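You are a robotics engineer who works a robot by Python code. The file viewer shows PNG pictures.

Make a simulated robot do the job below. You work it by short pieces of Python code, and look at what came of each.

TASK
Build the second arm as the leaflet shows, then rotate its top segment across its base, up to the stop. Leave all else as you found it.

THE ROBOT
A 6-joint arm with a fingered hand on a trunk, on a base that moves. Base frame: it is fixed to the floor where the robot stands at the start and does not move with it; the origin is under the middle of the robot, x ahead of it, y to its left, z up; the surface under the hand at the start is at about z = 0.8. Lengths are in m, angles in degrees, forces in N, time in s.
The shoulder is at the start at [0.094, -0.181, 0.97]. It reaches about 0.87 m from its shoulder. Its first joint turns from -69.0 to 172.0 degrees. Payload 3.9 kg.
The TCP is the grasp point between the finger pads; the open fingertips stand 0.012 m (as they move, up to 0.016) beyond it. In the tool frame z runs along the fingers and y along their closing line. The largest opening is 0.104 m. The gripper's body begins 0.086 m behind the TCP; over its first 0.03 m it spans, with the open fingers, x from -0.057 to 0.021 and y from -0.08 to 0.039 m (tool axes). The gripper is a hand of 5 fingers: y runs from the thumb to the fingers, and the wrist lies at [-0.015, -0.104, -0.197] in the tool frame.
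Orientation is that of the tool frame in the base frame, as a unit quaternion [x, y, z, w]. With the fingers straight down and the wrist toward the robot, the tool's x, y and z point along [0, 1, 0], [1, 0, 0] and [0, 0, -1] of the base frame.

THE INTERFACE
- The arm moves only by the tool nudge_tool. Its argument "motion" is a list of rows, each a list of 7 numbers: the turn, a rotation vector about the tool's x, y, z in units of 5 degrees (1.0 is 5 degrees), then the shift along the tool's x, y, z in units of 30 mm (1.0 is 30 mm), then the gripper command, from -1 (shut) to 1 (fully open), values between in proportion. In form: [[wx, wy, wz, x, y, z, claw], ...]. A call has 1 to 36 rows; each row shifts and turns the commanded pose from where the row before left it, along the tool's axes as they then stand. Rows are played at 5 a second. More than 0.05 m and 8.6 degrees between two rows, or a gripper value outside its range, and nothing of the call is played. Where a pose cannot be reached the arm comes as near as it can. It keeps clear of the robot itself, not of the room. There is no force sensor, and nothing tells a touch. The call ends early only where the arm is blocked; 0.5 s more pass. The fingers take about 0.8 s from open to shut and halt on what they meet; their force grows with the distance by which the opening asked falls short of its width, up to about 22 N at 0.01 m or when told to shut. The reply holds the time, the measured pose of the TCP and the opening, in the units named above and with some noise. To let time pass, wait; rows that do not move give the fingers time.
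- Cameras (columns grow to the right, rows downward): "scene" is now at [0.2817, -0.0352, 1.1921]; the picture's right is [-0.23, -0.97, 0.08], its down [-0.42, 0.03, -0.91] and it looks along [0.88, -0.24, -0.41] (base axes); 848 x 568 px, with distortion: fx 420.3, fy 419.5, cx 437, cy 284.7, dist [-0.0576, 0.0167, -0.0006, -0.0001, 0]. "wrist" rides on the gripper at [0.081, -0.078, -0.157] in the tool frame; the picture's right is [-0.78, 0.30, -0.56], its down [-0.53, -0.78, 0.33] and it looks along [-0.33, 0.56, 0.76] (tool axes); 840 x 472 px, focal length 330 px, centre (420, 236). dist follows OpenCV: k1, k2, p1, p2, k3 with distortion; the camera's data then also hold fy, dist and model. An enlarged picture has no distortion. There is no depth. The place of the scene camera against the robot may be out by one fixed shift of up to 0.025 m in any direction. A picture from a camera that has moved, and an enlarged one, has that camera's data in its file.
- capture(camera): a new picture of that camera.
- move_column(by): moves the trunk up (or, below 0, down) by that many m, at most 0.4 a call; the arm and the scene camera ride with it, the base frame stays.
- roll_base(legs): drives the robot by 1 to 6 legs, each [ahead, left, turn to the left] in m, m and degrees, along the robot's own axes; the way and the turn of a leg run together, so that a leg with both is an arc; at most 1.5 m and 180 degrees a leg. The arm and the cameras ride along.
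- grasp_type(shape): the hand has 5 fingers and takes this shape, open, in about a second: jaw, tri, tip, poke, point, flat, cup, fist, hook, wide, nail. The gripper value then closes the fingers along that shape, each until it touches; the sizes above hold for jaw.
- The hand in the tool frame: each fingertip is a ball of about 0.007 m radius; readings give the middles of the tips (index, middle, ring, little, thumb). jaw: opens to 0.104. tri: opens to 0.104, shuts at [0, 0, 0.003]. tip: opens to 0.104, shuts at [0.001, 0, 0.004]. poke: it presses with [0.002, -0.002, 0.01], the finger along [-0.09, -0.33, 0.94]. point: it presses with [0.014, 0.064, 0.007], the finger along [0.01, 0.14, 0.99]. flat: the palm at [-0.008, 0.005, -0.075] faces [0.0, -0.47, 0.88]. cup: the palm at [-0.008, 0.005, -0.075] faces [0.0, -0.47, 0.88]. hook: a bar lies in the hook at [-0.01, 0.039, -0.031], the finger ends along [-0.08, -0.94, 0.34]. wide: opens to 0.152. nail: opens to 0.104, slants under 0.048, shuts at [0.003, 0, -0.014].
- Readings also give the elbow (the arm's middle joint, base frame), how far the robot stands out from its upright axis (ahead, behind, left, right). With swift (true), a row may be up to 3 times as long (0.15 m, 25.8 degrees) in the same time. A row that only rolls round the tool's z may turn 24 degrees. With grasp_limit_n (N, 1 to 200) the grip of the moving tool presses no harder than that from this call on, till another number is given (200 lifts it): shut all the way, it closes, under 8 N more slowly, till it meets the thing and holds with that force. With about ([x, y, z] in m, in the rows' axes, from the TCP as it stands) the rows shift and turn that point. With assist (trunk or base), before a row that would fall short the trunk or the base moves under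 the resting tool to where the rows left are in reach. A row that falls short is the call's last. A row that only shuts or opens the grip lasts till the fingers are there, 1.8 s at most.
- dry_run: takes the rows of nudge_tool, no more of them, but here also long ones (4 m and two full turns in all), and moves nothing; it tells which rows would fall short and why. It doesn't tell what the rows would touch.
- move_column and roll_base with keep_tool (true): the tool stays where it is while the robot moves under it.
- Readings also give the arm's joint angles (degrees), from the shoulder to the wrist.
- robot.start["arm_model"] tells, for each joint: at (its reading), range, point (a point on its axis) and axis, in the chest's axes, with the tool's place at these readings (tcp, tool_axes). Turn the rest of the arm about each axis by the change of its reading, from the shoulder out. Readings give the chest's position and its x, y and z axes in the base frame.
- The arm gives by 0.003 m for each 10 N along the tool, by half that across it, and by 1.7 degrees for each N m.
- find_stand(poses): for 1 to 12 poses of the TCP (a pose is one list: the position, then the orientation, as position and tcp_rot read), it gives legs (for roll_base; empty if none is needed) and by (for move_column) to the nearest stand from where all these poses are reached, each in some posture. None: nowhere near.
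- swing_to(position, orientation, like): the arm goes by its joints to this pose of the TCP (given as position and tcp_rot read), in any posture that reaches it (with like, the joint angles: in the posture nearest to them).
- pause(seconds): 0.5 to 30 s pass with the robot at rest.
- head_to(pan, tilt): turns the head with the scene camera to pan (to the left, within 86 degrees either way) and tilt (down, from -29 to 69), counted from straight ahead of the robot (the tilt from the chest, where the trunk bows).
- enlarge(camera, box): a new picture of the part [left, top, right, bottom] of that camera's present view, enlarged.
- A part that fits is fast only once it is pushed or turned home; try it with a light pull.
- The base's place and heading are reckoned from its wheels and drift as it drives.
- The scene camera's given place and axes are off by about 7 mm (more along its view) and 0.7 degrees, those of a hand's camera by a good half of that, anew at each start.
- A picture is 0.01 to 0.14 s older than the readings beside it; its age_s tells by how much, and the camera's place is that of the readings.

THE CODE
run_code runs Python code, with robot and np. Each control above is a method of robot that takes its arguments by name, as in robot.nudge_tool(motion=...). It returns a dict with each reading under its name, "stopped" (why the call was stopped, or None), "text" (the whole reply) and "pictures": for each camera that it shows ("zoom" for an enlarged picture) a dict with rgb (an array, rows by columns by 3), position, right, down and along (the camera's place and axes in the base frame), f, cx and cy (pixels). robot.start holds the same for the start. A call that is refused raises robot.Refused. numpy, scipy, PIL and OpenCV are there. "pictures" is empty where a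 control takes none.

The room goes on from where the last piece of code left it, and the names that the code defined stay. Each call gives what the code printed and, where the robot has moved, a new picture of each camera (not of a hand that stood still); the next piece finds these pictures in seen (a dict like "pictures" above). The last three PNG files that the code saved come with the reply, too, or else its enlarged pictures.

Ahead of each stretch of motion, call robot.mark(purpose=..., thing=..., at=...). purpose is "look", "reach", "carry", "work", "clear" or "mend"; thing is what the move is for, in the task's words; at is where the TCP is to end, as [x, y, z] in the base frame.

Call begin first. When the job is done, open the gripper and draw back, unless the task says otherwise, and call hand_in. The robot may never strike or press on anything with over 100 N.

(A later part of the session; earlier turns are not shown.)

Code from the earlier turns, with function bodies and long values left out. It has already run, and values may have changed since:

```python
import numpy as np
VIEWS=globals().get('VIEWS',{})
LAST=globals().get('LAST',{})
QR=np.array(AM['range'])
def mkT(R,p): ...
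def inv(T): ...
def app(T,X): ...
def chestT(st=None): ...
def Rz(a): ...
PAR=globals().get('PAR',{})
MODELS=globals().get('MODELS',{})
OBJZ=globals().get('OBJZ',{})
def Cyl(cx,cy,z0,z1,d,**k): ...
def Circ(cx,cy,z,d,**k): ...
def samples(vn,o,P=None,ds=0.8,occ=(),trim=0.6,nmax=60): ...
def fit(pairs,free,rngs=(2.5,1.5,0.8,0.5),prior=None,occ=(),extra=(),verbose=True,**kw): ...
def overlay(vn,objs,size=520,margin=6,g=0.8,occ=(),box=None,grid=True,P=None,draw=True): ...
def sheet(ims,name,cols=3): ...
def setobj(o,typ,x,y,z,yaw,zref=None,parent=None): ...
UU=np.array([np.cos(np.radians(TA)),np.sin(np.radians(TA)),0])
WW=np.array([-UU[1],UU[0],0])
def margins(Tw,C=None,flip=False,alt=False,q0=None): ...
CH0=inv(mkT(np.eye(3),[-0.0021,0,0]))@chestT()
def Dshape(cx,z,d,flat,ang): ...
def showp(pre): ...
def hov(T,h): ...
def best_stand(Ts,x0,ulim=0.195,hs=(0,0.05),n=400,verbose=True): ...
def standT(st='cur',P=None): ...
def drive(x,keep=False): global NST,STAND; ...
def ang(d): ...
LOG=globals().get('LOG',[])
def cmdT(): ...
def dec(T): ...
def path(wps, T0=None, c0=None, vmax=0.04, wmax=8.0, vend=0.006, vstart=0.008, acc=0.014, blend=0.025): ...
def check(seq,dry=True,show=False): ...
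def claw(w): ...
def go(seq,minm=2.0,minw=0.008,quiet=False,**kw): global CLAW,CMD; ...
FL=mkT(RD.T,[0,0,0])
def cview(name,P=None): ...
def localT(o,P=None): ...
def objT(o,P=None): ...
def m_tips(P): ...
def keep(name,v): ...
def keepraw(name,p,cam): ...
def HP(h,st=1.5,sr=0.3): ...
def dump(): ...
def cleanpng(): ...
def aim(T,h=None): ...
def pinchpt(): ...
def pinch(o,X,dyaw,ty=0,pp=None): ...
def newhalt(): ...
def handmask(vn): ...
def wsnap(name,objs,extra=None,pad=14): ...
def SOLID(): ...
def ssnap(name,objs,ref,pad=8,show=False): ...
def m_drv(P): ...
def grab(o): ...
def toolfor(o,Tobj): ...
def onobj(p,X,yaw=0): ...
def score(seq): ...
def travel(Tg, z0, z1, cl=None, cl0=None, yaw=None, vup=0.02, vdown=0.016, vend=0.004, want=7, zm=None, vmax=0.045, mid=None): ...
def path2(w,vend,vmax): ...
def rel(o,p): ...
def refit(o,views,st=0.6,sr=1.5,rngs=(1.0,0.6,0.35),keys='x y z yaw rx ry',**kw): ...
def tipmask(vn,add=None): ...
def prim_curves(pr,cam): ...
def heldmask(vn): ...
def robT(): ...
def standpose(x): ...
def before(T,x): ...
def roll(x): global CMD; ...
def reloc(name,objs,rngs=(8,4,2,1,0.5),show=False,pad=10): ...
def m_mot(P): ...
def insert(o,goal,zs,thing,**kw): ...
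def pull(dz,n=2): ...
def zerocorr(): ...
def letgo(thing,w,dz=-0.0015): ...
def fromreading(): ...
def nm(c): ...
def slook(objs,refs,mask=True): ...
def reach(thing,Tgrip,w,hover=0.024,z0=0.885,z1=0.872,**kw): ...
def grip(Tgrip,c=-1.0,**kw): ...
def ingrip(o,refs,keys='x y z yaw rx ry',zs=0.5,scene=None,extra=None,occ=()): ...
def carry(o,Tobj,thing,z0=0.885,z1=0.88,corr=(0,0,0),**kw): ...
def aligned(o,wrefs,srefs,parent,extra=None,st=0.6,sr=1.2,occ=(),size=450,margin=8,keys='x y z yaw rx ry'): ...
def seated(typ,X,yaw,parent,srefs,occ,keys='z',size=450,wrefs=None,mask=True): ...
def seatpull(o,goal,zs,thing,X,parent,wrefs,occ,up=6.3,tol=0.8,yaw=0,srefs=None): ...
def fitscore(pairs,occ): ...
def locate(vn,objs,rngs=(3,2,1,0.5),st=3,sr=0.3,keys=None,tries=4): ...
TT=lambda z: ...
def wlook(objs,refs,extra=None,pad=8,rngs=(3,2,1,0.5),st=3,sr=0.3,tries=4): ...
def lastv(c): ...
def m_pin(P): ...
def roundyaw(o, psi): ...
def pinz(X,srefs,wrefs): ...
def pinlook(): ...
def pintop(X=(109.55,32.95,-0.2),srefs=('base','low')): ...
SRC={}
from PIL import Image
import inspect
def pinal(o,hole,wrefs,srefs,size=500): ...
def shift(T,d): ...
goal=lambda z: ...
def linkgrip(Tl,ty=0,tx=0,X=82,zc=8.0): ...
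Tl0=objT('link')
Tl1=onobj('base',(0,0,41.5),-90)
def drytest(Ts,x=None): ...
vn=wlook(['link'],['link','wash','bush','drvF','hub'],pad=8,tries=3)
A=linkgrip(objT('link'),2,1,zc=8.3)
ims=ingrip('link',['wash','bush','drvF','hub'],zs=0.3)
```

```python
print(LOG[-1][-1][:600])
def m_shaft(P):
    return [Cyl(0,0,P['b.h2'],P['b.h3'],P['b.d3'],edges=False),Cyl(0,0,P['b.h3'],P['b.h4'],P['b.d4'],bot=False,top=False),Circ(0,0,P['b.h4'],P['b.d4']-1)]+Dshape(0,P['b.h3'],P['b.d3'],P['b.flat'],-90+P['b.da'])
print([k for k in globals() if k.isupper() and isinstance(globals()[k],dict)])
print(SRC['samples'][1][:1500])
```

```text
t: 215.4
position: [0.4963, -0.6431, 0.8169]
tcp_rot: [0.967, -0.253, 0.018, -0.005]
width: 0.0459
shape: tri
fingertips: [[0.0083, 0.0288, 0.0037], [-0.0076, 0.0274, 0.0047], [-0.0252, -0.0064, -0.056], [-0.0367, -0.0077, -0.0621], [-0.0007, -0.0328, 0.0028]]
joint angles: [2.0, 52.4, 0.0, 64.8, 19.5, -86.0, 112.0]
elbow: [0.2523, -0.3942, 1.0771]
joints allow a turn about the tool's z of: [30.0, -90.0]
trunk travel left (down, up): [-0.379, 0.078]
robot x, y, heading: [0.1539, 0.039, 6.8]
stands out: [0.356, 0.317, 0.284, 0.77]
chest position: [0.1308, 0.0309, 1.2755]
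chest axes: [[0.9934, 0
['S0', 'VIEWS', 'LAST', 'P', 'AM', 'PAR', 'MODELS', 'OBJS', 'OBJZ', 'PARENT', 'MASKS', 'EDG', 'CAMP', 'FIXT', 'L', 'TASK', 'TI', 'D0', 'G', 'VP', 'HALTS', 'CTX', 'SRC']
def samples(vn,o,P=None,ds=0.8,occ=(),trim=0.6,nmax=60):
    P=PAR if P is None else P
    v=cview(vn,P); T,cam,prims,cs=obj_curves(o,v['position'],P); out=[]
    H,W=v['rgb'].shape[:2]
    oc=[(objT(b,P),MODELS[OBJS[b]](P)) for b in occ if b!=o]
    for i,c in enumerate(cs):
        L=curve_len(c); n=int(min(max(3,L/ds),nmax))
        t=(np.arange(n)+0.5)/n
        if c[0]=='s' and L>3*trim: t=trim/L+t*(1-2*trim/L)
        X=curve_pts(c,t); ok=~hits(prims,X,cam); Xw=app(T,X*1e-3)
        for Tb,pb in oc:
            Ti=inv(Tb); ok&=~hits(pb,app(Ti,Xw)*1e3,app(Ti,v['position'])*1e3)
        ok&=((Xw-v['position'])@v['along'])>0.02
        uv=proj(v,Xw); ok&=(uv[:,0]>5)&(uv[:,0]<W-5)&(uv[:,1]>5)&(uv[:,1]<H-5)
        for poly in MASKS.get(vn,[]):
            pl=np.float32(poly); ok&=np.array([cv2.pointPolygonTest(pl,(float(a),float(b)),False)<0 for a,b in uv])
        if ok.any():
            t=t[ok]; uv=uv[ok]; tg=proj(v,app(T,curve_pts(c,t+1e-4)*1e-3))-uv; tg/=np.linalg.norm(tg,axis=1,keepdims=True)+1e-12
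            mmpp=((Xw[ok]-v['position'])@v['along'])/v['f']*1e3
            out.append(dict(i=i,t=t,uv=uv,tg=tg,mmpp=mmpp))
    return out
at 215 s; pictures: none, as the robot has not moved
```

```python
MODELS['shaft']=m_shaft; setobj('shaft','shaft',0,0,0,0,parent='base')
vs_=['w74','w76','w78','w80','w82','w84','s89']
for v in list(VIEWS):
    if v[0]=='w' and v[1:].isdigit() and 20<int(v[1:])<74:
        try:
            if len(samples(v,'shaft',occ=['hip']))>=4: vs_.append(v)
        except Exception as e: pass
print(vs_)
keep0={k:PAR[k] for k in ('b.h3','b.h4','b.d3','b.d4','b.flat','b.da')}
fit([(v,'shaft') for v in vs_],['shaft.x','shaft.y','b.h3','b.h4','b.d3','b.d4','b.flat','b.da'],rngs=(0.8,0.5,0.3))
cleanpng(); sheet([overlay(v,['shaft'],size=330,margin=4) for v in vs_[::2][:10]],'m.png',cols=5); cview('w99')
```

```text
['w74', 'w76', 'w78', 'w80', 'w82', 'w84', 's89', 'w24', 'w26', 'w27', 'w30', 'w31', 'w32', 'w35', 'w37', 'w39', 'w40', 'w58', 'w60']
shaft.x=-0.33(0.02) shaft.y=-0.01(0.05) b.h3=52.98(0.06) b.h4=68.59(0.14) b.d3=17.53(0.05) b.d4=5.83(0.04) b.flat=4.81(0.05) b.da=0.05(0.58)
  res: w74/shaft n105 m0.04 w76/shaft n105 m0.04 w78/shaft n107 m0.04 w80/shaft n102 m0.05 w82/shaft n107 m0.05 w84/shaft n100 m0.03 s89/shaft n114 m0.08 w24/shaft n106 m0.07 w26/shaft n101 m0.06 w27/shaft n101 m0.07 w30/shaft n109 m0.05 w31/shaft n109 m0.06 w32/shaft n109 m0.06 w35/shaft n109 m0.09 w37/shaft n101 m0.15 w39/shaft n107 m0.15 w40/shaft n99 m0.14 w58/shaft n105 m0.06 w60/shaft n102 m0.07
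at 215 s; pictures: m.png
```

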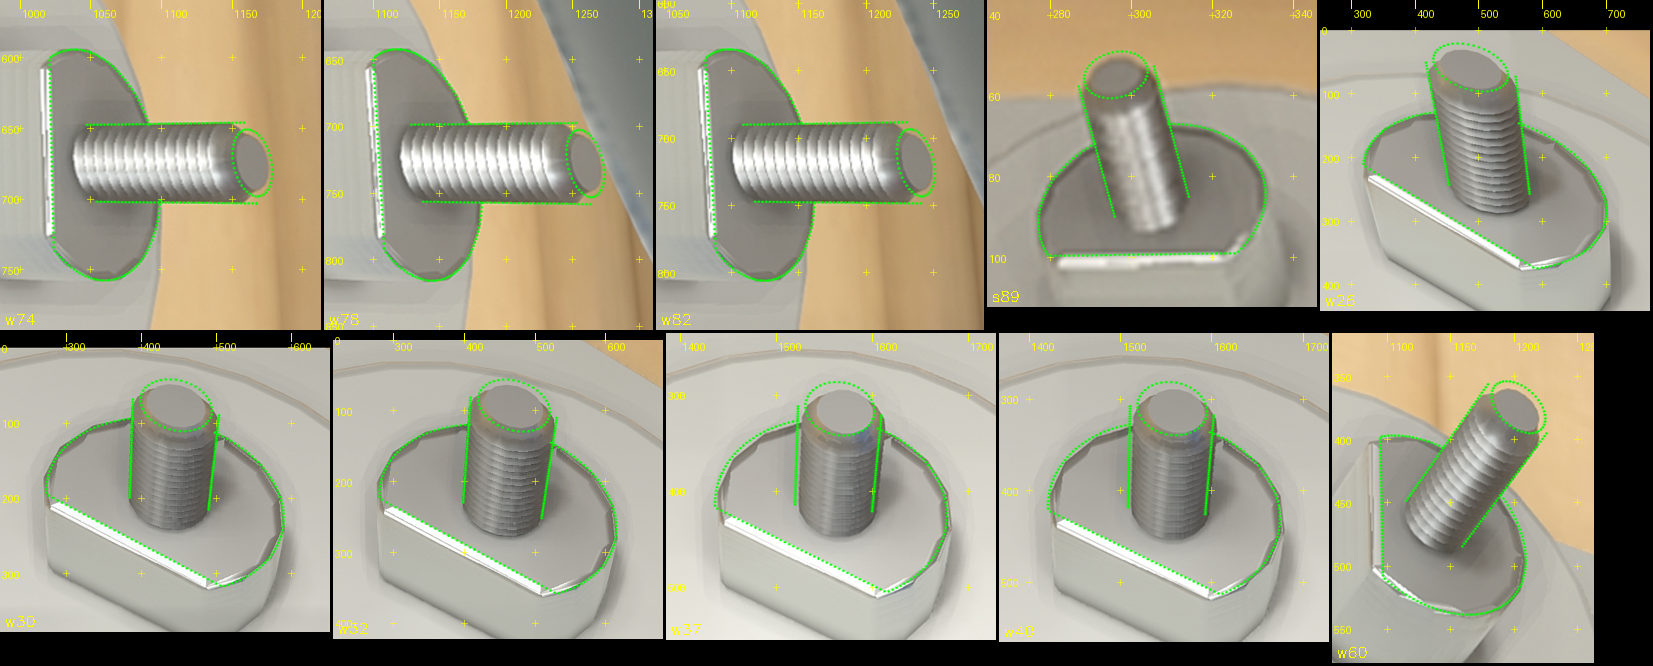

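```python
PAR['hip.x']=-0.3; PAR['b.h4']=68.4; PAR['b.h3']=53.1
HX=(-0.33,0.0)
lg=lambda z,dx=0,dy=0:onobj('base',(HX[0]+dx,HX[1]+dy,z),-90)
Bq=toolfor('link',lg(41.5))
print(CH0.round(3)); print((inv(robT())@standT()@chestT()).round(3))
for dz in (0,0.04,0.07):
  for x in [(0.075,0.128,10.5),(0.07,0.16,8),(0.06,0.2,6),(0.05,0.25,3),(0.04,0.3,0),(0.10,0.13,10),(0.11,0.14,10)]:
    C=mkT(np.eye(3),[0,0,dz])@mkT(Rz(x[2]),x[0]*UU+x[1]*WW)@CH0; q,m,wall,E,W=margins(np.array([hov(Bq,-0.005),hov(Bq,0.036)]),C); print(dz,np.round(x,3),q.round().astype(int).tolist(),m.round())
```

```text
[[ 1.    -0.     0.018 -0.022]
 [ 0.     1.    -0.004 -0.005]
 [-0.018  0.004  1.     1.276]
 [ 0.     0.     0.     1.   ]]
[[ 1.     0.005  0.017 -0.024]
 [-0.005  1.    -0.004 -0.005]
 [-0.017  0.004  1.     1.276]
 [ 0.     0.     0.     1.   ]]
0 [ 0.075  0.128 10.5  ] [[63, -10, 0, 10, -31, -99, 139], [58, -11, 0, 28, -33, -110, 132]] [-4.  5.]
0 [0.07 0.16 8.  ] [[56, -10, 0, 23, -34, -103, 132], [55, -11, 0, 34, -36, -111, 127]] [8. 4.]
0 [0.06 0.2  6.  ] [[52, -9, 0, 31, -35, -104, 127], [52, -9, 0, 40, -37, -111, 122]] [10.  4.]
0 [0.05 0.25 3.  ] [[49, -7, 0, 37, -36, -104, 122], [49, -7, 0, 44, -38, -110, 117]] [11.  5.]
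0 [0.04 0.3  0.  ] [[48, -5, 0, 39, -37, -103, 117], [48, -5, 0, 46, -38, -108, 112]] [12.  7.]
0 [ 0.1   0.13 10.  ] [[52, -12, 0, 31, -35, -108, 134], [51, -13, 0, 40, -37, -115, 129]] [6. 0.]
0 [ 0.11  0.14 10.  ] [[47, -13, 0, 40, -37, -111, 131], [47, -13, 0, 47, -39, -117, 126]] [ 4. -2.]
0.04 [ 0.075  0.128 10.5  ] [[60, -10, 0, 10, -31, -96, 140], [63, -10, 0, 11, -31, -99, 138]] [-19.  -2.]
0.04 [0.07 0.16 8.  ] [[55, -10, 0, 19, -33, -98, 136], [56, -10, 0, 24, -34, -103, 132]] [-1.  8.]
0.04 [0.06 0.2  6.  ] [[57, -8, 0, 14, -33, -94, 134], [52, -9, 0, 31, -35, -104, 127]] [ 3. 10.]
0.04 [0.05 0.25 3.  ] [[52, -7, 0, 25, -35, -96, 127], [49, -7, 0, 37, -36, -104, 121]] [12. 11.]
0.04 [0.04 0.3  0.  ] [[50, -5, 0, 29, -35, -95, 122], [48, -5, 0, 40, -37, -103, 117]] [14. 12.]
0.04 [ 0.1   0.13 10.  ] [[57, -12, 0, 15, -32, -98, 140], [52, -12, 0, 32, -35, -108, 133]] [4. 6.]
0.04 [ 0.11  0.14 10.  ] [[49, -12, 0, 30, -35, -104, 136], [47, -13, 0, 40, -37, -111, 131]] [6. 4.]
0.07 [ 0.075  0.128 10.5  ] [[61, -9, 0, 2, -30, -90, 144], [59, -10, 0, 13, -31, -98, 139]] [-34. -11.]
0.07 [0.07 0.16 8.  ] [[58, -9, 0, 8, -32, -91, 140], [64, -10, 0, 2, -31, -91, 140]] [-26.  -9.]
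0.07 [0.06 0.2  6.  ] [[55, -8, 0, 14, -33, -92, 135], [55, -8, 0, 21, -34, -98, 131]] [-10.  10.]
0.07 [0.05 0.25 3.  ] [[61, -6, 0, 0, -34, -83, 136], [51, -7, 0, 29, -35, -99, 125]] [-8. 12.]
0.07 [0.04 0.3  0.  ] [[55, -5, 0, 12, -35, -86, 129], [49, -5, 0, 32, -36, -97, 121]] [ 1. 13.]
0.07 [ 0.1   0.13 10.  ] [[55, -11, 0, 13, -32, -95, 142], [54, -12, 0, 21, -33, -102, 138]] [-11.   6.]
0.07 [ 0.11  0.14 10.  ] [[54, -12, 0, 15, -33, -95, 142], [48, -12, 0, 33, -35, -106, 134]] [4. 6.]
at 215 s; pictures: none, as the robot has not moved
```

```python
XS=(0.045,0.24,3.0)
cview('w99')
Tm=before(toolfor('link',onobj('base',(340,-20,82),-91.5)),XS)
robot.mark(purpose='carry',thing='blue upper link',at=[float(x) for x in toolfor('link',lg(41.5))[:3,3]])
seq=travel(Tm,0.875,Tm[2,3],vup=0.016,vend=0.008,vmax=0.035)
go(seq)
fromreading(); vn=wsnap(nm('w'),['link']); heldmask(vn)
refit('link',[vn],st=2,sr=2,rngs=(3,2,1,0.5,0.35))
cleanpng(); sheet([overlay(vn,['link'],size=800)],'m.png'); cview(vn)
```

```text
bend [-0.019 -0.014  0.    -2.871]
rows 12 min margin 1 at 11 end 1 wall 0.190 max dq 7 end q [  21   32    0   82   -6 -114  103]
Traceback (most recent call last):
  File "code135", line 6, in <module>
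    go(seq)
    ~~^^^^^
AssertionError: path refused by my own check
at 215 s; pictures: none, as the robot has not moved
```

```python
T00=cmdT()
for nm_,C in (('now',standT()@chestT()),('new',standpose(XS)@CH0)):
    Ts=[toolfor('link',onobj('base',(X,Y,80),-91)) for X,Y in [(620,0),(560,0),(500,0),(440,0),(380,0),(300,0),(200,0),(100,0),(0,0)]]
    q,m,wall,E,W=margins(np.array(Ts),C); print(nm_,m.round(),q[:,3].round(),q[:,5].round())
print((inv(objT('base'))@objT('link'))[:3,3].round(3))
```

```text
now [-60.  -9.  -1.  -9. -11. -10.  -7.  -4.  -1.] [101. 107. 105. 102.  98.  91.  78.  61.  29.] [ -93.  -85. -116. -124. -126. -125. -122. -119. -112.]
new [15. 27. 19. 12.  7.  2.  1.  2.  6.] [40. 58. 68. 73. 76. 75. 70. 59. 38.] [ -77.  -88.  -96. -103. -108. -113. -114. -113. -109.]
[ 0.657  0.056 -0.006]
at 215 s; pictures: none, as the robot has not moved
```

```python
cview('w99')
robot.mark(purpose='carry',thing='blue upper link',at=[float(x) for x in toolfor('link',lg(41.5))[:3,3]])
go(path([(hov(cmdT(),0.052),None)],vmax=0.02,vstart=0.005,vend=0.008))
fromreading(); vn=wsnap(nm('w'),['link']); heldmask(vn)
refit('link',[vn],st=2,sr=2,rngs=(3,2,1,0.5,0.35))
cleanpng(); sheet([overlay(vn,['link'],size=800)],'m.png'); cview(vn)
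```

```text
rows 4 min margin 24 at 3 end 24 wall 0.200 max dq 4 end q [ -4  60   0  74  29 -91 116]
t 216.7 pos [ 497.  -641.6  866.3] yaw -119.5 z-axis [ 0.04   0.002 -0.999] w 0.0372 q [-5.9, 62.1, 0.0, 76.0, 30.9, -90.6, 117.7] stopped None
   meas-cmd mm [ 0.23 -2.43 -0.99] deg(tool) [-0.04 -0.29  0.03]
link.x=-2.38(0.10) link.y=82.31(0.05) link.z=-16.88(0.18) link.yaw=-89.33(0.04) link.rx=-1.30(0.08) link.ry=-5.20(0.22)
  res: w100/link n732 m0.05
at 217 s; pictures: scene, wrist, m.png
```

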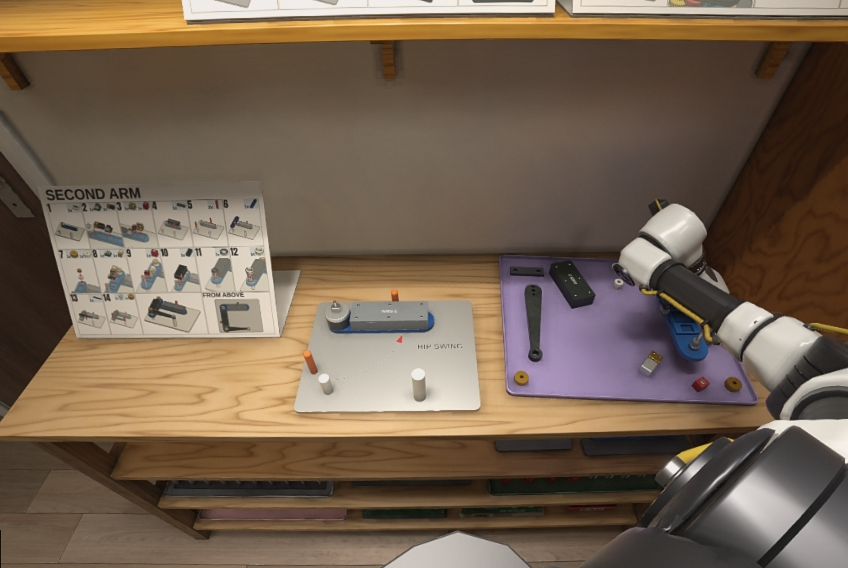

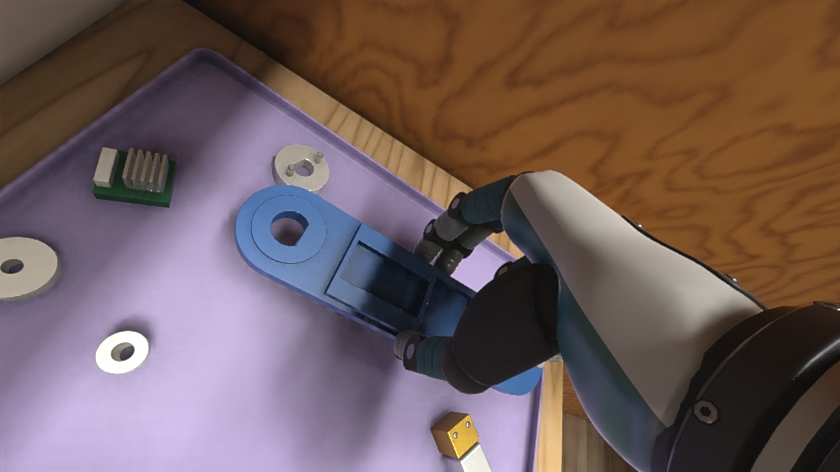

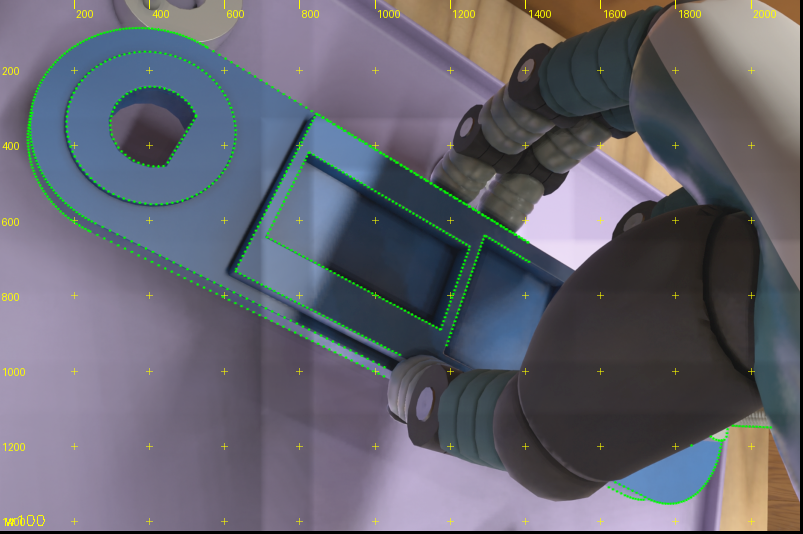

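```python
Lk=inv(objT('link'))@objT('TIPS')
ft=np.array(LAST['fingertips']); print((app(Lk,ft)*1e3).round(1)); print(ft*1e3)
cleanpng()
z2=robot.enlarge(camera='wrist',box=[360,210,500,390])['pictures']['zoom']['rgb']
z1=robot.enlarge(camera='scene',box=[640,280,740,380])['pictures']['zoom']['rgb']
Image.fromarray(z1).save('a.png'); Image.fromarray(z2).save('b.png')
```

```text
[[ 73.4  27.8   8.3]
 [ 91.6  29.1   7.9]
 [109.3   3.4  79.3]
 [121.8   3.4  84.7]
 [ 82.3 -25.8  14.7]]
[[  9.5  25.3   4.4]
 [ -8.7  26.9   4.2]
 [-25.1  -5.  -65. ]
 [-37.5  -5.4 -70.6]
 [  0.  -28.5   2.6]]
at 217 s; pictures: a.png, b.png
```

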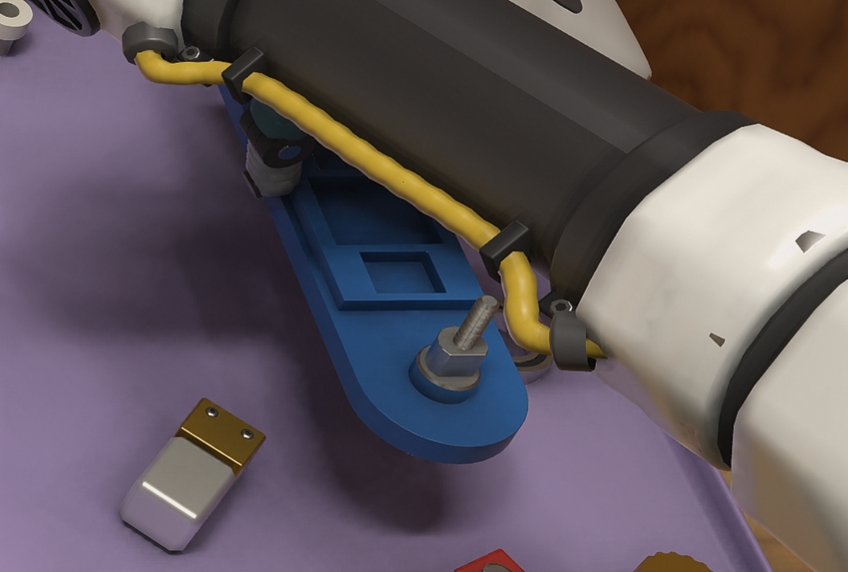

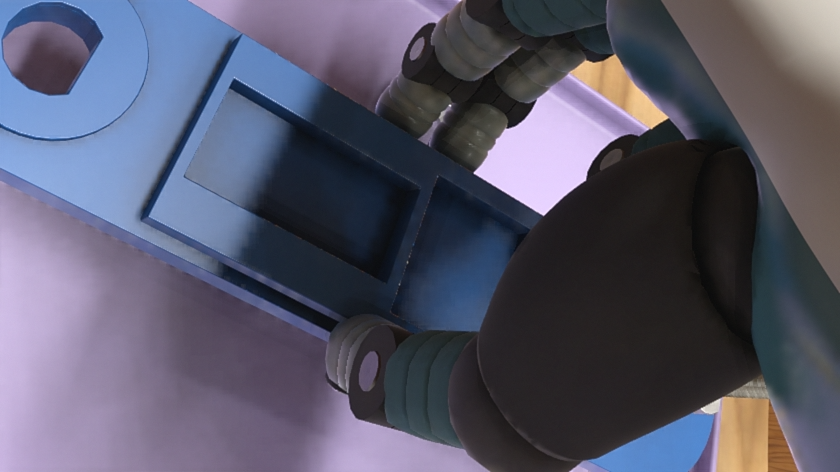

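```python
cview('w100'); h99=VIEWS['w99']['halt']
Tl=mkT(Rz(151.0),np.array([571.0,-680.7,0.0])*1e-3)
setobj('lk0','link',571.0,-680.7,0.0,151.0,zref=OBJZ.get('mot2')); Tl=objT('lk0'); print(Tl[:3,3])
Tg=aim(toolfor('link',hov(Tl,0.0002)),h99); Tg[2,3]+=0.0007
robot.mark(purpose='mend',thing='blue upper link',at=[float(x) for x in Tg[:3,3]])
go(path([(hov(Tg,0.012),None),(Tg,None)],vmax=0.016,vend=0.003)+[(Tg,claw(0.060))])
OBJZ['link']=OBJZ['lk0']; setobj('link','link',571.0,-680.7,0.0,151.0,zref=OBJZ['lk0'])
vn=wlook(['link'],['wash','bush','drvF','hub'],pad=8,tries=2)
refit('link',[vn],st=2,sr=2,keys='x y yaw',rngs=(3,2,1,0.5,0.35))
cleanpng(); sheet([overlay(vn,['link'],size=800)],'m.png'); cview(vn)
Lk=inv(objT('link'))@objT('TIPS'); print((app(Lk,np.array(LAST['fingertips']))*1e3).round(1))
```

```text
[ 0.571  -0.6807  0.804 ]
rows 5 min margin 26 at 0 end 30 wall 0.200 max dq 4 end q [  2  54   0  64  26 -85 111]
t 219.0 pos [ 497.7 -640.4  819. ] yaw -119.5 z-axis [ 0.066  0.069 -0.995] w 0.0624 q [0.6, 55.2, 0.0, 65.4, 26.7, -84.7, 111.3] stopped None
   meas-cmd mm [ 1.23 -0.81  0.59] deg(tool) [-0.21 -0.29 -0.27]
H62.tx=1.39(0.08) H62.ty=-2.70(0.10) H62.tz=0.26(0.34) H62.rx=-0.29(0.17) H62.ry=0.29(0.08) H62.rz=0.25(0.04)
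  res: w101/wash n42 m0.11 w101/bush n138 m0.07 w101/drvF n600 m0.04 w101/hub n244 m0.13
link.x=571.99(0.04) link.y=-679.17(0.04) link.yaw=150.86(0.03)
  res: w101/link n734 m0.07
[[ 75.   41.3   6.6]
 [ 91.8  44.2   8.1]
 [108.8   2.7  71. ]
 [121.6   1.5  77.6]
 [ 82.6 -34.3  14.8]]
at 219 s; pictures: scene, wrist, m.png
```

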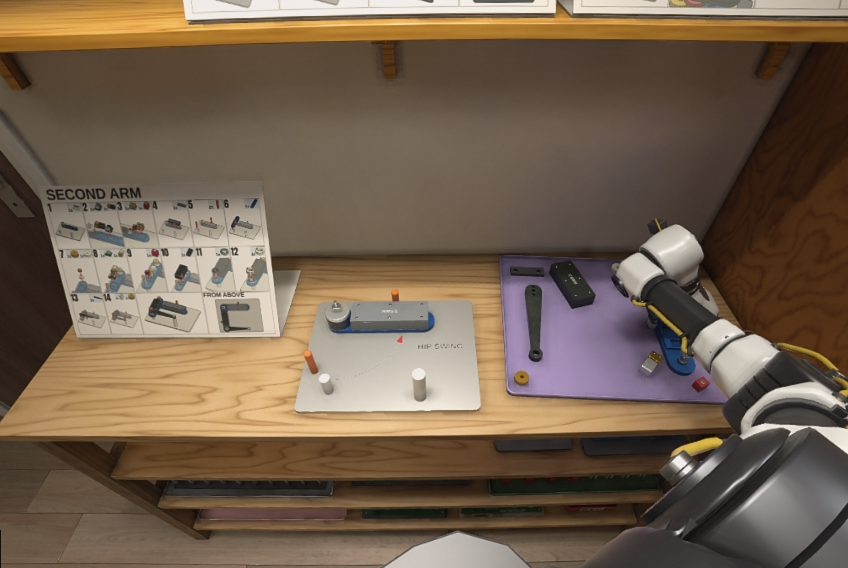

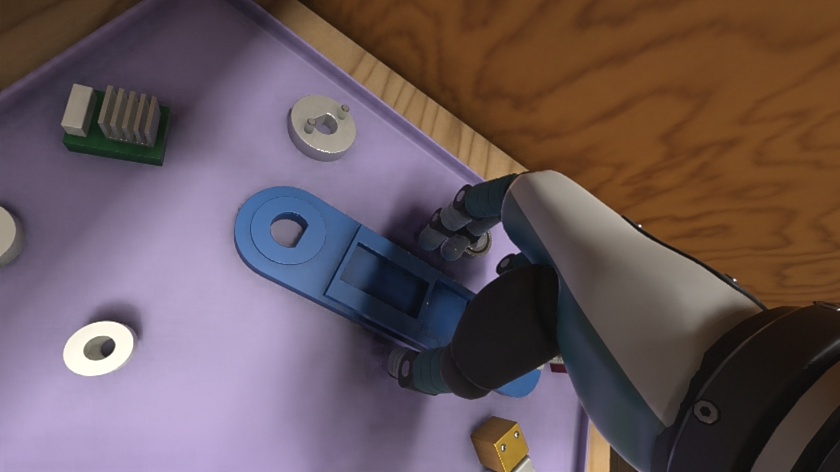

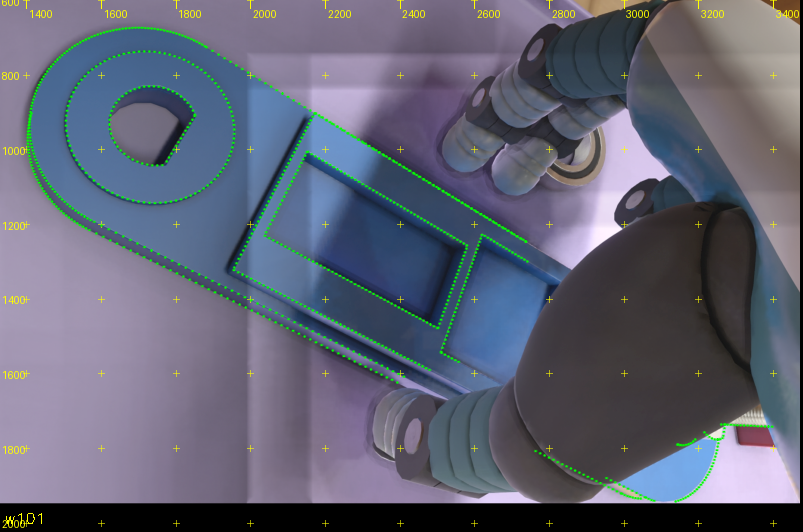

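```python
A=linkgrip(objT('link'),1.5,-1.2,zc=6.5)
Tg=aim(A); robot.mark(purpose='reach',thing='blue upper link',at=[float(x) for x in Tg[:3,3]])
go([(hov(Tg,0.0015),claw(0.060)),(Tg,claw(0.060)),(Tg,claw(0.057)),(Tg,-1.0),(Tg,-1.0)],grasp_limit_n=200)
ims=ingrip('link',['wash','bush','drvF','hub'],zs=0.3)
Lk=inv(objT('link'))@objT('TIPS'); print((app(Lk,np.array(LAST['fingertips']))*1e3).round(1))
cleanpng(); sheet([overlay(lastv('w'),['link'],size=900)],'m.png',cols=3); v=cview(lastv('w'))
```

```text
rows 5 min margin 29 at 0 end 29 wall 0.199 max dq 12 end q [  6  49   0  61  14 -86 110]
t 221.1 pos [ 499.9 -640.   816.5] yaw -119.3 z-axis [ 0.024 -0.025 -0.999] w 0.0413 q [3.8, 50.8, 0.0, 63.5, 16.1, -86.6, 111.5] stopped None
   meas-cmd mm [ 1.72 -2.28  2.73] deg(tool) [ 0.24  0.32 -0.1 ]
H63.tx=2.53(0.07) H63.ty=-3.23(0.08) H63.tz=1.72(0.35) H63.rx=0.03(0.16) H63.ry=-0.25(0.08) H63.rz=0.01(0.04)
  res: w102/wash n40 m0.07 w102/bush n137 m0.07 w102/drvF n604 m0.05 w102/hub n233 m0.12
link.x=571.64(0.07) link.y=-680.36(0.08) link.z=0.20(0.15) link.yaw=151.30(0.04) link.rx=0.26(0.17) link.ry=-0.29(0.13)
  res: w102/link n688 m0.05
link.x=-0.6 link.y=80.7 link.z=-13.9 link.yaw=-89.3 link.rx=-1.7 link.ry=1.0
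[[ 73.5  29.    8.7]
 [ 89.8  29.2   8.4]
 [106.6  -7.6  73.6]
 [119.1  -9.6  78.7]
 [ 81.  -28.9   8.3]]
at 221 s; pictures: scene, wrist, m.png
```

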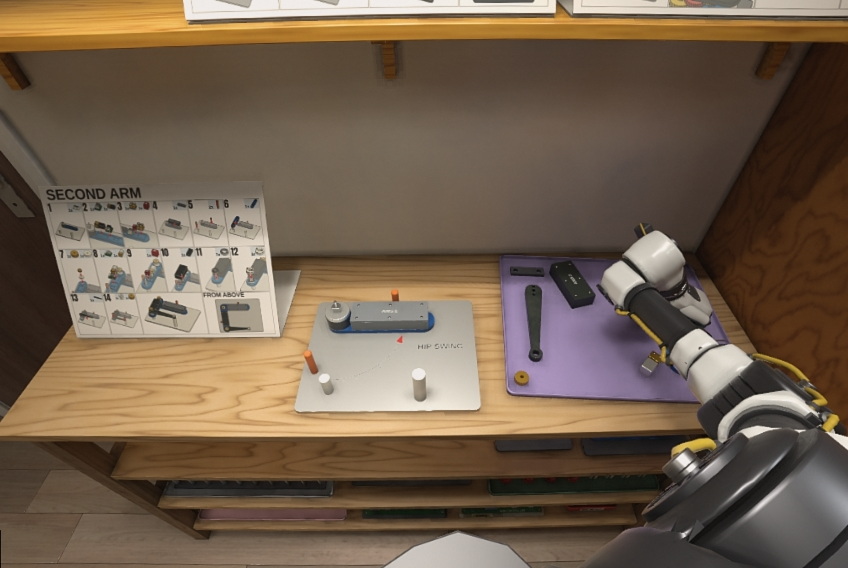

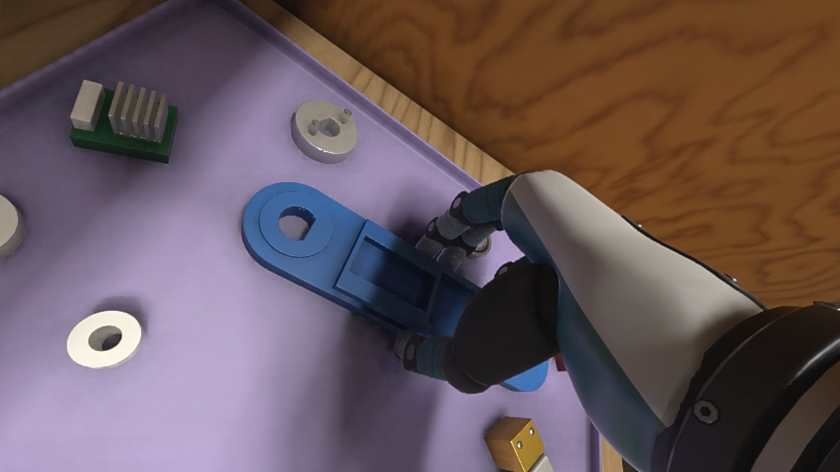

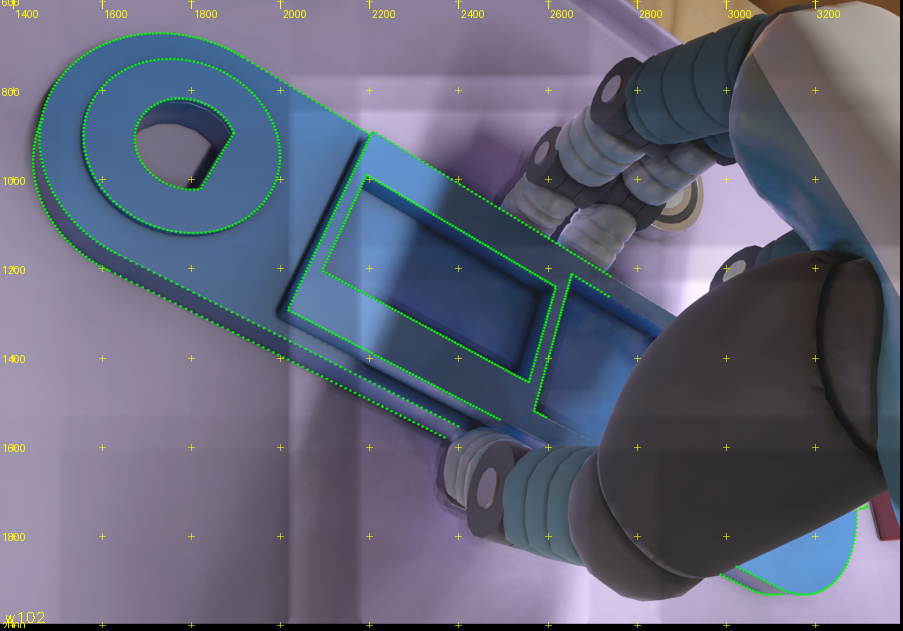

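```python
robot.mark(purpose='carry',thing='blue upper link',at=[float(x) for x in toolfor('link',lg(41.5))[:3,3]])
go(path([(hov(cmdT(),0.052),None)],vmax=0.02,vstart=0.005,vend=0.008))
def inhand(o,size=700,rngs=(3,2,1,0.5,0.35),show=True):
    fromreading(); vn=wsnap(nm('w'),[o]); heldmask(vn)
    refit(o,[vn],st=2,sr=2,rngs=rngs)
    Lk=inv(objT(o))@objT('TIPS'); print((app(Lk,np.array(LAST['fingertips']))*1e3).round(1)[[0,1,4]].tolist())
    im=overlay(vn,[o],size=size); cview(vn)
    if show: cleanpng(); sheet([im],'m.png')
    return im
im=inhand('link')
```

```text
rows 4 min margin 22 at 3 end 22 wall 0.199 max dq 4 end q [  0  57   0  72  23 -93 114]
t 222.5 pos [ 501.1 -640.6  865.5] yaw -119.4 z-axis [ 0.022 -0.026 -0.999] w 0.0412 q [-2.4, 59.0, 0.0, 74.2, 25.5, -92.7, 115.6] stopped None
   meas-cmd mm [ 2.92 -2.88 -0.27] deg(tool) [0.1  0.23 0.01]
link.x=-0.09(0.11) link.y=80.82(0.05) link.z=-13.26(0.17) link.yaw=-89.66(0.04) link.rx=-1.15(0.08) link.ry=1.20(0.21)
  res: w103/link n684 m0.04
[[73.3, 28.9, 8.9], [89.6, 29.2, 8.7], [80.3, -28.3, 8.7]]
at 222 s; pictures: scene, wrist, m.png
```

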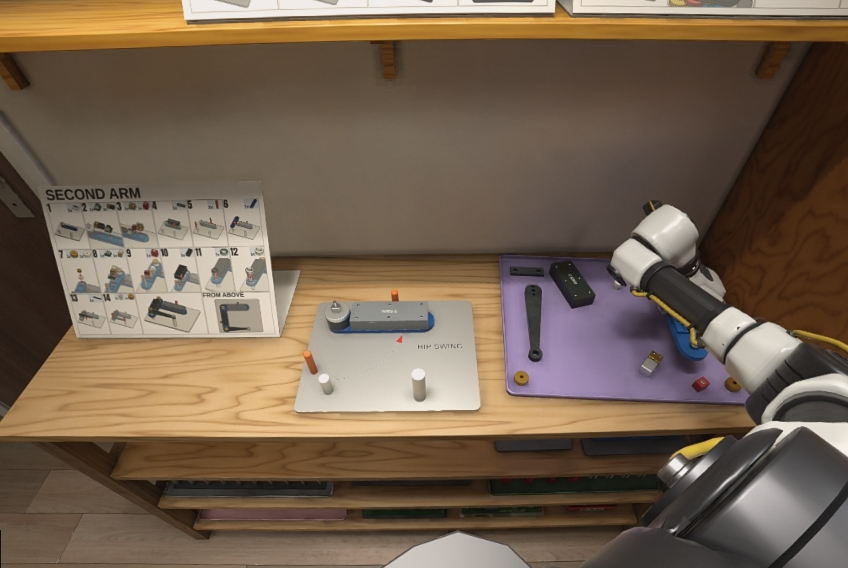

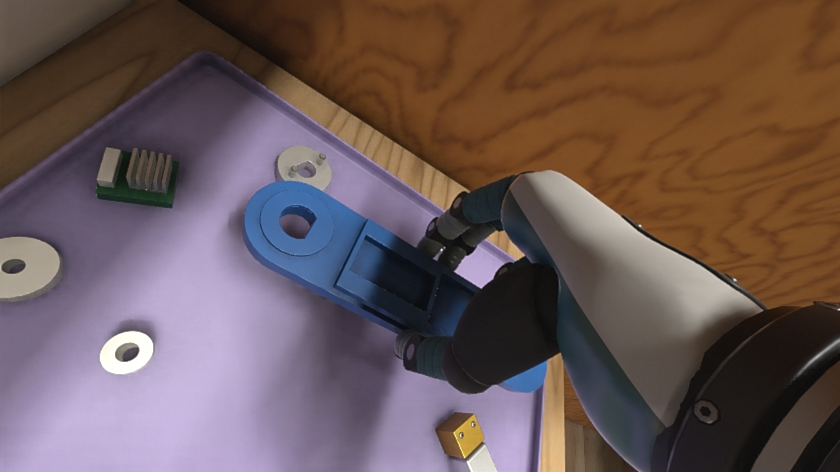

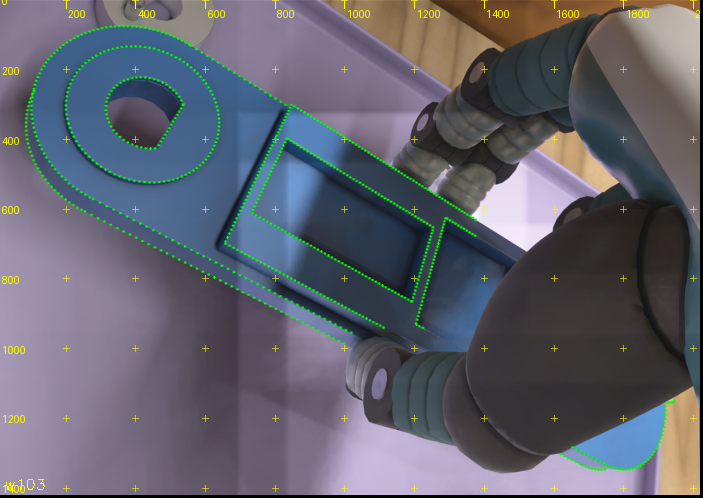

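```python
Bq=toolfor('link',lg(41.5))
for x in [(0.07,0.16,7),(0.06,0.18,6),(0.05,0.2,5),(0.045,0.24,3),(0.03,0.24,3),(0.03,0.28,0),(0.02,0.3,-2)]:
    C=standpose(x)@CH0
    Ts=[toolfor('link',onobj('base',(X,Y,78),-90)) for X,Y in [(500,0),(380,0),(300,0),(200,0),(100,0),(0,0)]]+[hov(Bq,-0.006)]
    q,m,wall,E,W=margins(np.array(Ts),C); print(x,m.round(),q[-1].round().astype(int))
```

```text
(0.07, 0.16, 7) [  8.  -3.  -4.  -3.  -1.   7. -11.] [ 67 -11   0   1 -32 -95 139]
(0.06, 0.18, 6) [11.  0. -2. -2.  1.  8. -8.] [ 67 -10   0   0 -32 -93 138]
(0.05, 0.2, 5) [14.  3.  0.  0.  2.  9. -8.] [ 67  -9   0   0 -33 -93 136]
(0.045, 0.24, 3) [19.  8.  4.  2.  3.  7. 11.] [  56   -8    0   22  -36 -100  126]
(0.03, 0.24, 3) [ 22.  10.   6.   4.   5.  11. -12.] [ 67  -7   0   1 -34 -91 132]
(0.03, 0.28, 0) [29. 15. 10.  7.  7. 10. 11.] [ 58  -7   0  18 -36 -96 124]
(0.02, 0.3, -2) [ 19.  20.  14.  10.  10.  12. -13.] [ 65  -6   0   4 -36 -89 127]
at 222 s; pictures: none, as the robot has not moved
```

```python
XS=(0.04,0.28,0.0)
roll(XS)
reloc(nm('s'),['base','low','grey','hip'],show=False)
v=lastv('s'); sheet([overlay(v,['base','low','grey','hip','pin1','pin2'],size=900,occ=SOLID())],'r.png')
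im=inhand('link',show=False); cleanpng(); sheet([overlay(v,['base','low','grey','hip','pin1','pin2'],size=900,occ=SOLID()),im],'m.png',cols=2); v=cview(lastv('w'))
```

```text
leg [ 0.011  0.196 -6.815] asked [0.153 0.236] -0.0 got [0.1595, 0.2333, 0.0] None
getcmd n 60 rms 0.52 vs tracked mm [ 0.56  0.89 -0.21] deg [-0.12  0.1   0.12] reading-cmd [-0.56 -0.89  0.21]
t 224.7 pos [ 418.6 -480.9  865.8] yaw -126.0 z-axis [ 0.013 -0.025 -1.   ] w 0.0412 q [-2.0, 58.7, 0.0, 73.8, 25.0, -92.9, 115.1] stopped None
S4.tx=1.82(0.06) S4.ty=2.64(0.04) S4.rz=-0.01(0.01)
  res: s104/base n602 m0.11 s104/low n245 m0.12 s104/grey n564 m0.19 s104/hip n200 m0.10
link.x=-0.07(0.11) link.y=80.85(0.05) link.z=-13.24(0.17) link.yaw=-89.67(0.04) link.rx=-1.13(0.08) link.ry=1.19(0.21)
  res: w105/link n683 m0.05
[[73.3, 28.9, 8.9], [89.6, 29.2, 8.7], [80.3, -28.3, 8.7]]
at 225 s; pictures: scene, wrist, r.png, m.png
```

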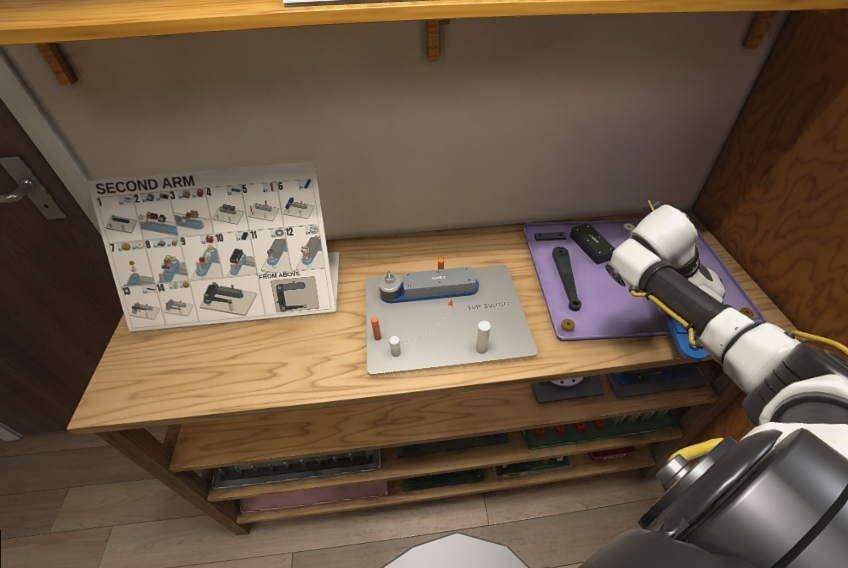

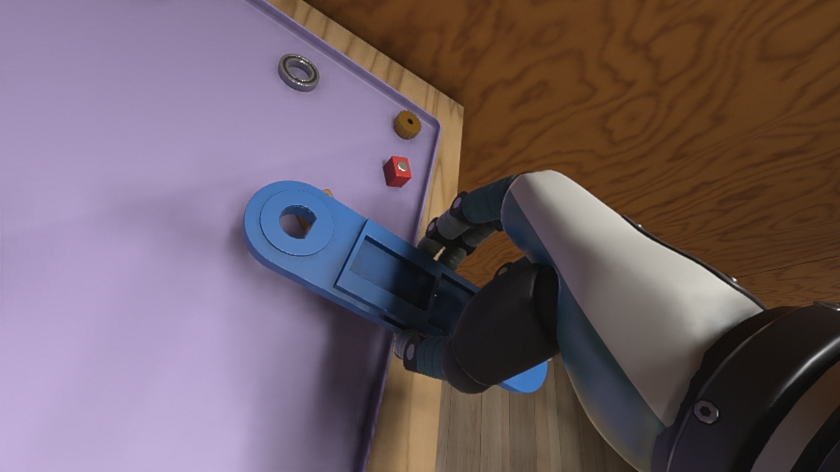

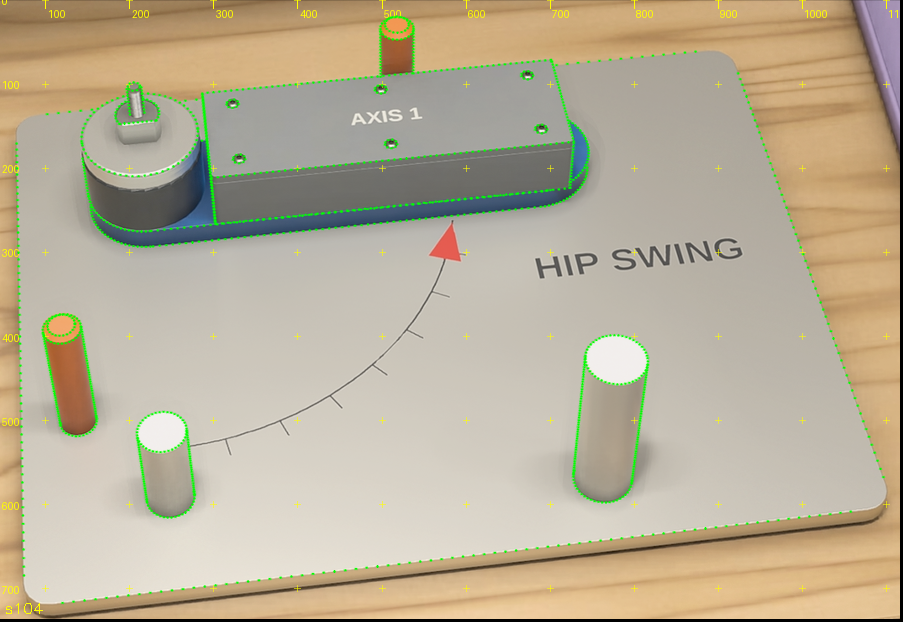

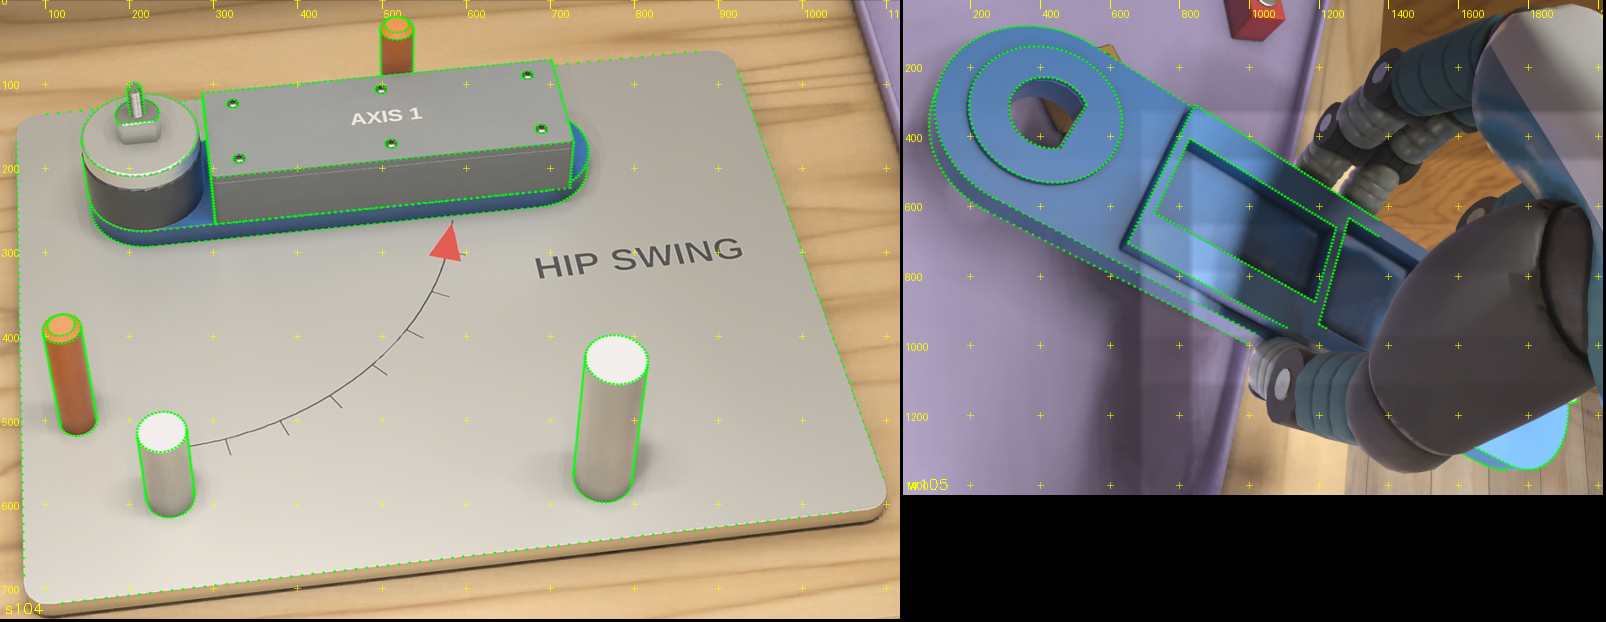

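```python
Tg=toolfor('link',lg(62.5,0,-1.2)); Tg[:3,3]-=np.array((0.3,-2.8,-0.5))*1e-3
zc_=toolfor('link',lg(81))[2,3]
robot.mark(purpose='carry',thing='blue upper link',at=[float(x) for x in Tg[:3,3]])
a=dec(cmdT()); g=dec(Tg); ov=g.copy(); ov[2]=zc_
m=a+(ov-a)*0.3; m[2]=zc_; m[:2]+=0.02*UU[:2]
seq=path([(m,None,0.035),(ov,None,0.035),(g,None,0.008)],vend=0.003,vmax=0.035,blend=0.012)
for T,c in seq:
    L_=inv(objT('base'))@T@FL@localT('link'); print((L_[:3,3]*1e3).round(0),round(ang(L_[:2,0])),end=' | ')
check(seq)
```

```text
[538. -84.  48.] -101 | [511. -76.  54.] -100 | [477. -67.  61.] -100 | [443. -57.  69.] -99 | [409. -48.  76.] -98 | [375. -41.  81.] -97 | [339. -37.  81.] -97 | [303. -33.  81.] -96 | [268. -30.  81.] -95 | [232. -26.  81.] -95 | [196. -22.  81.] -94 | [161. -19.  81.] -93 | [125. -15.  81.] -93 | [ 89. -12.  81.] -92 | [55. -8. 81.] -91 | [27. -6. 81.] -91 | [ 8. -4. 81.] -90 | [-1. -3. 77.] -90 | [-3. -3. 69.] -90 | [-3. -3. 63.] -90 | rows 20 min margin -0 at 8 end 10 wall 0.264 max dq 6 end q [  52   -8    0   34  -39 -105  119]
dry: every row is in reach
fingertips at the last pose, as now bent (base frame): [[0.715, -0.056, 0.881], [0.699, -0.049, 0.882], [0.698, -0.009, 0.949], [0.688, -0.003, 0.954], [0.731, 0.0, 0.881]]
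at 225 s; pictures: scene, wrist
```

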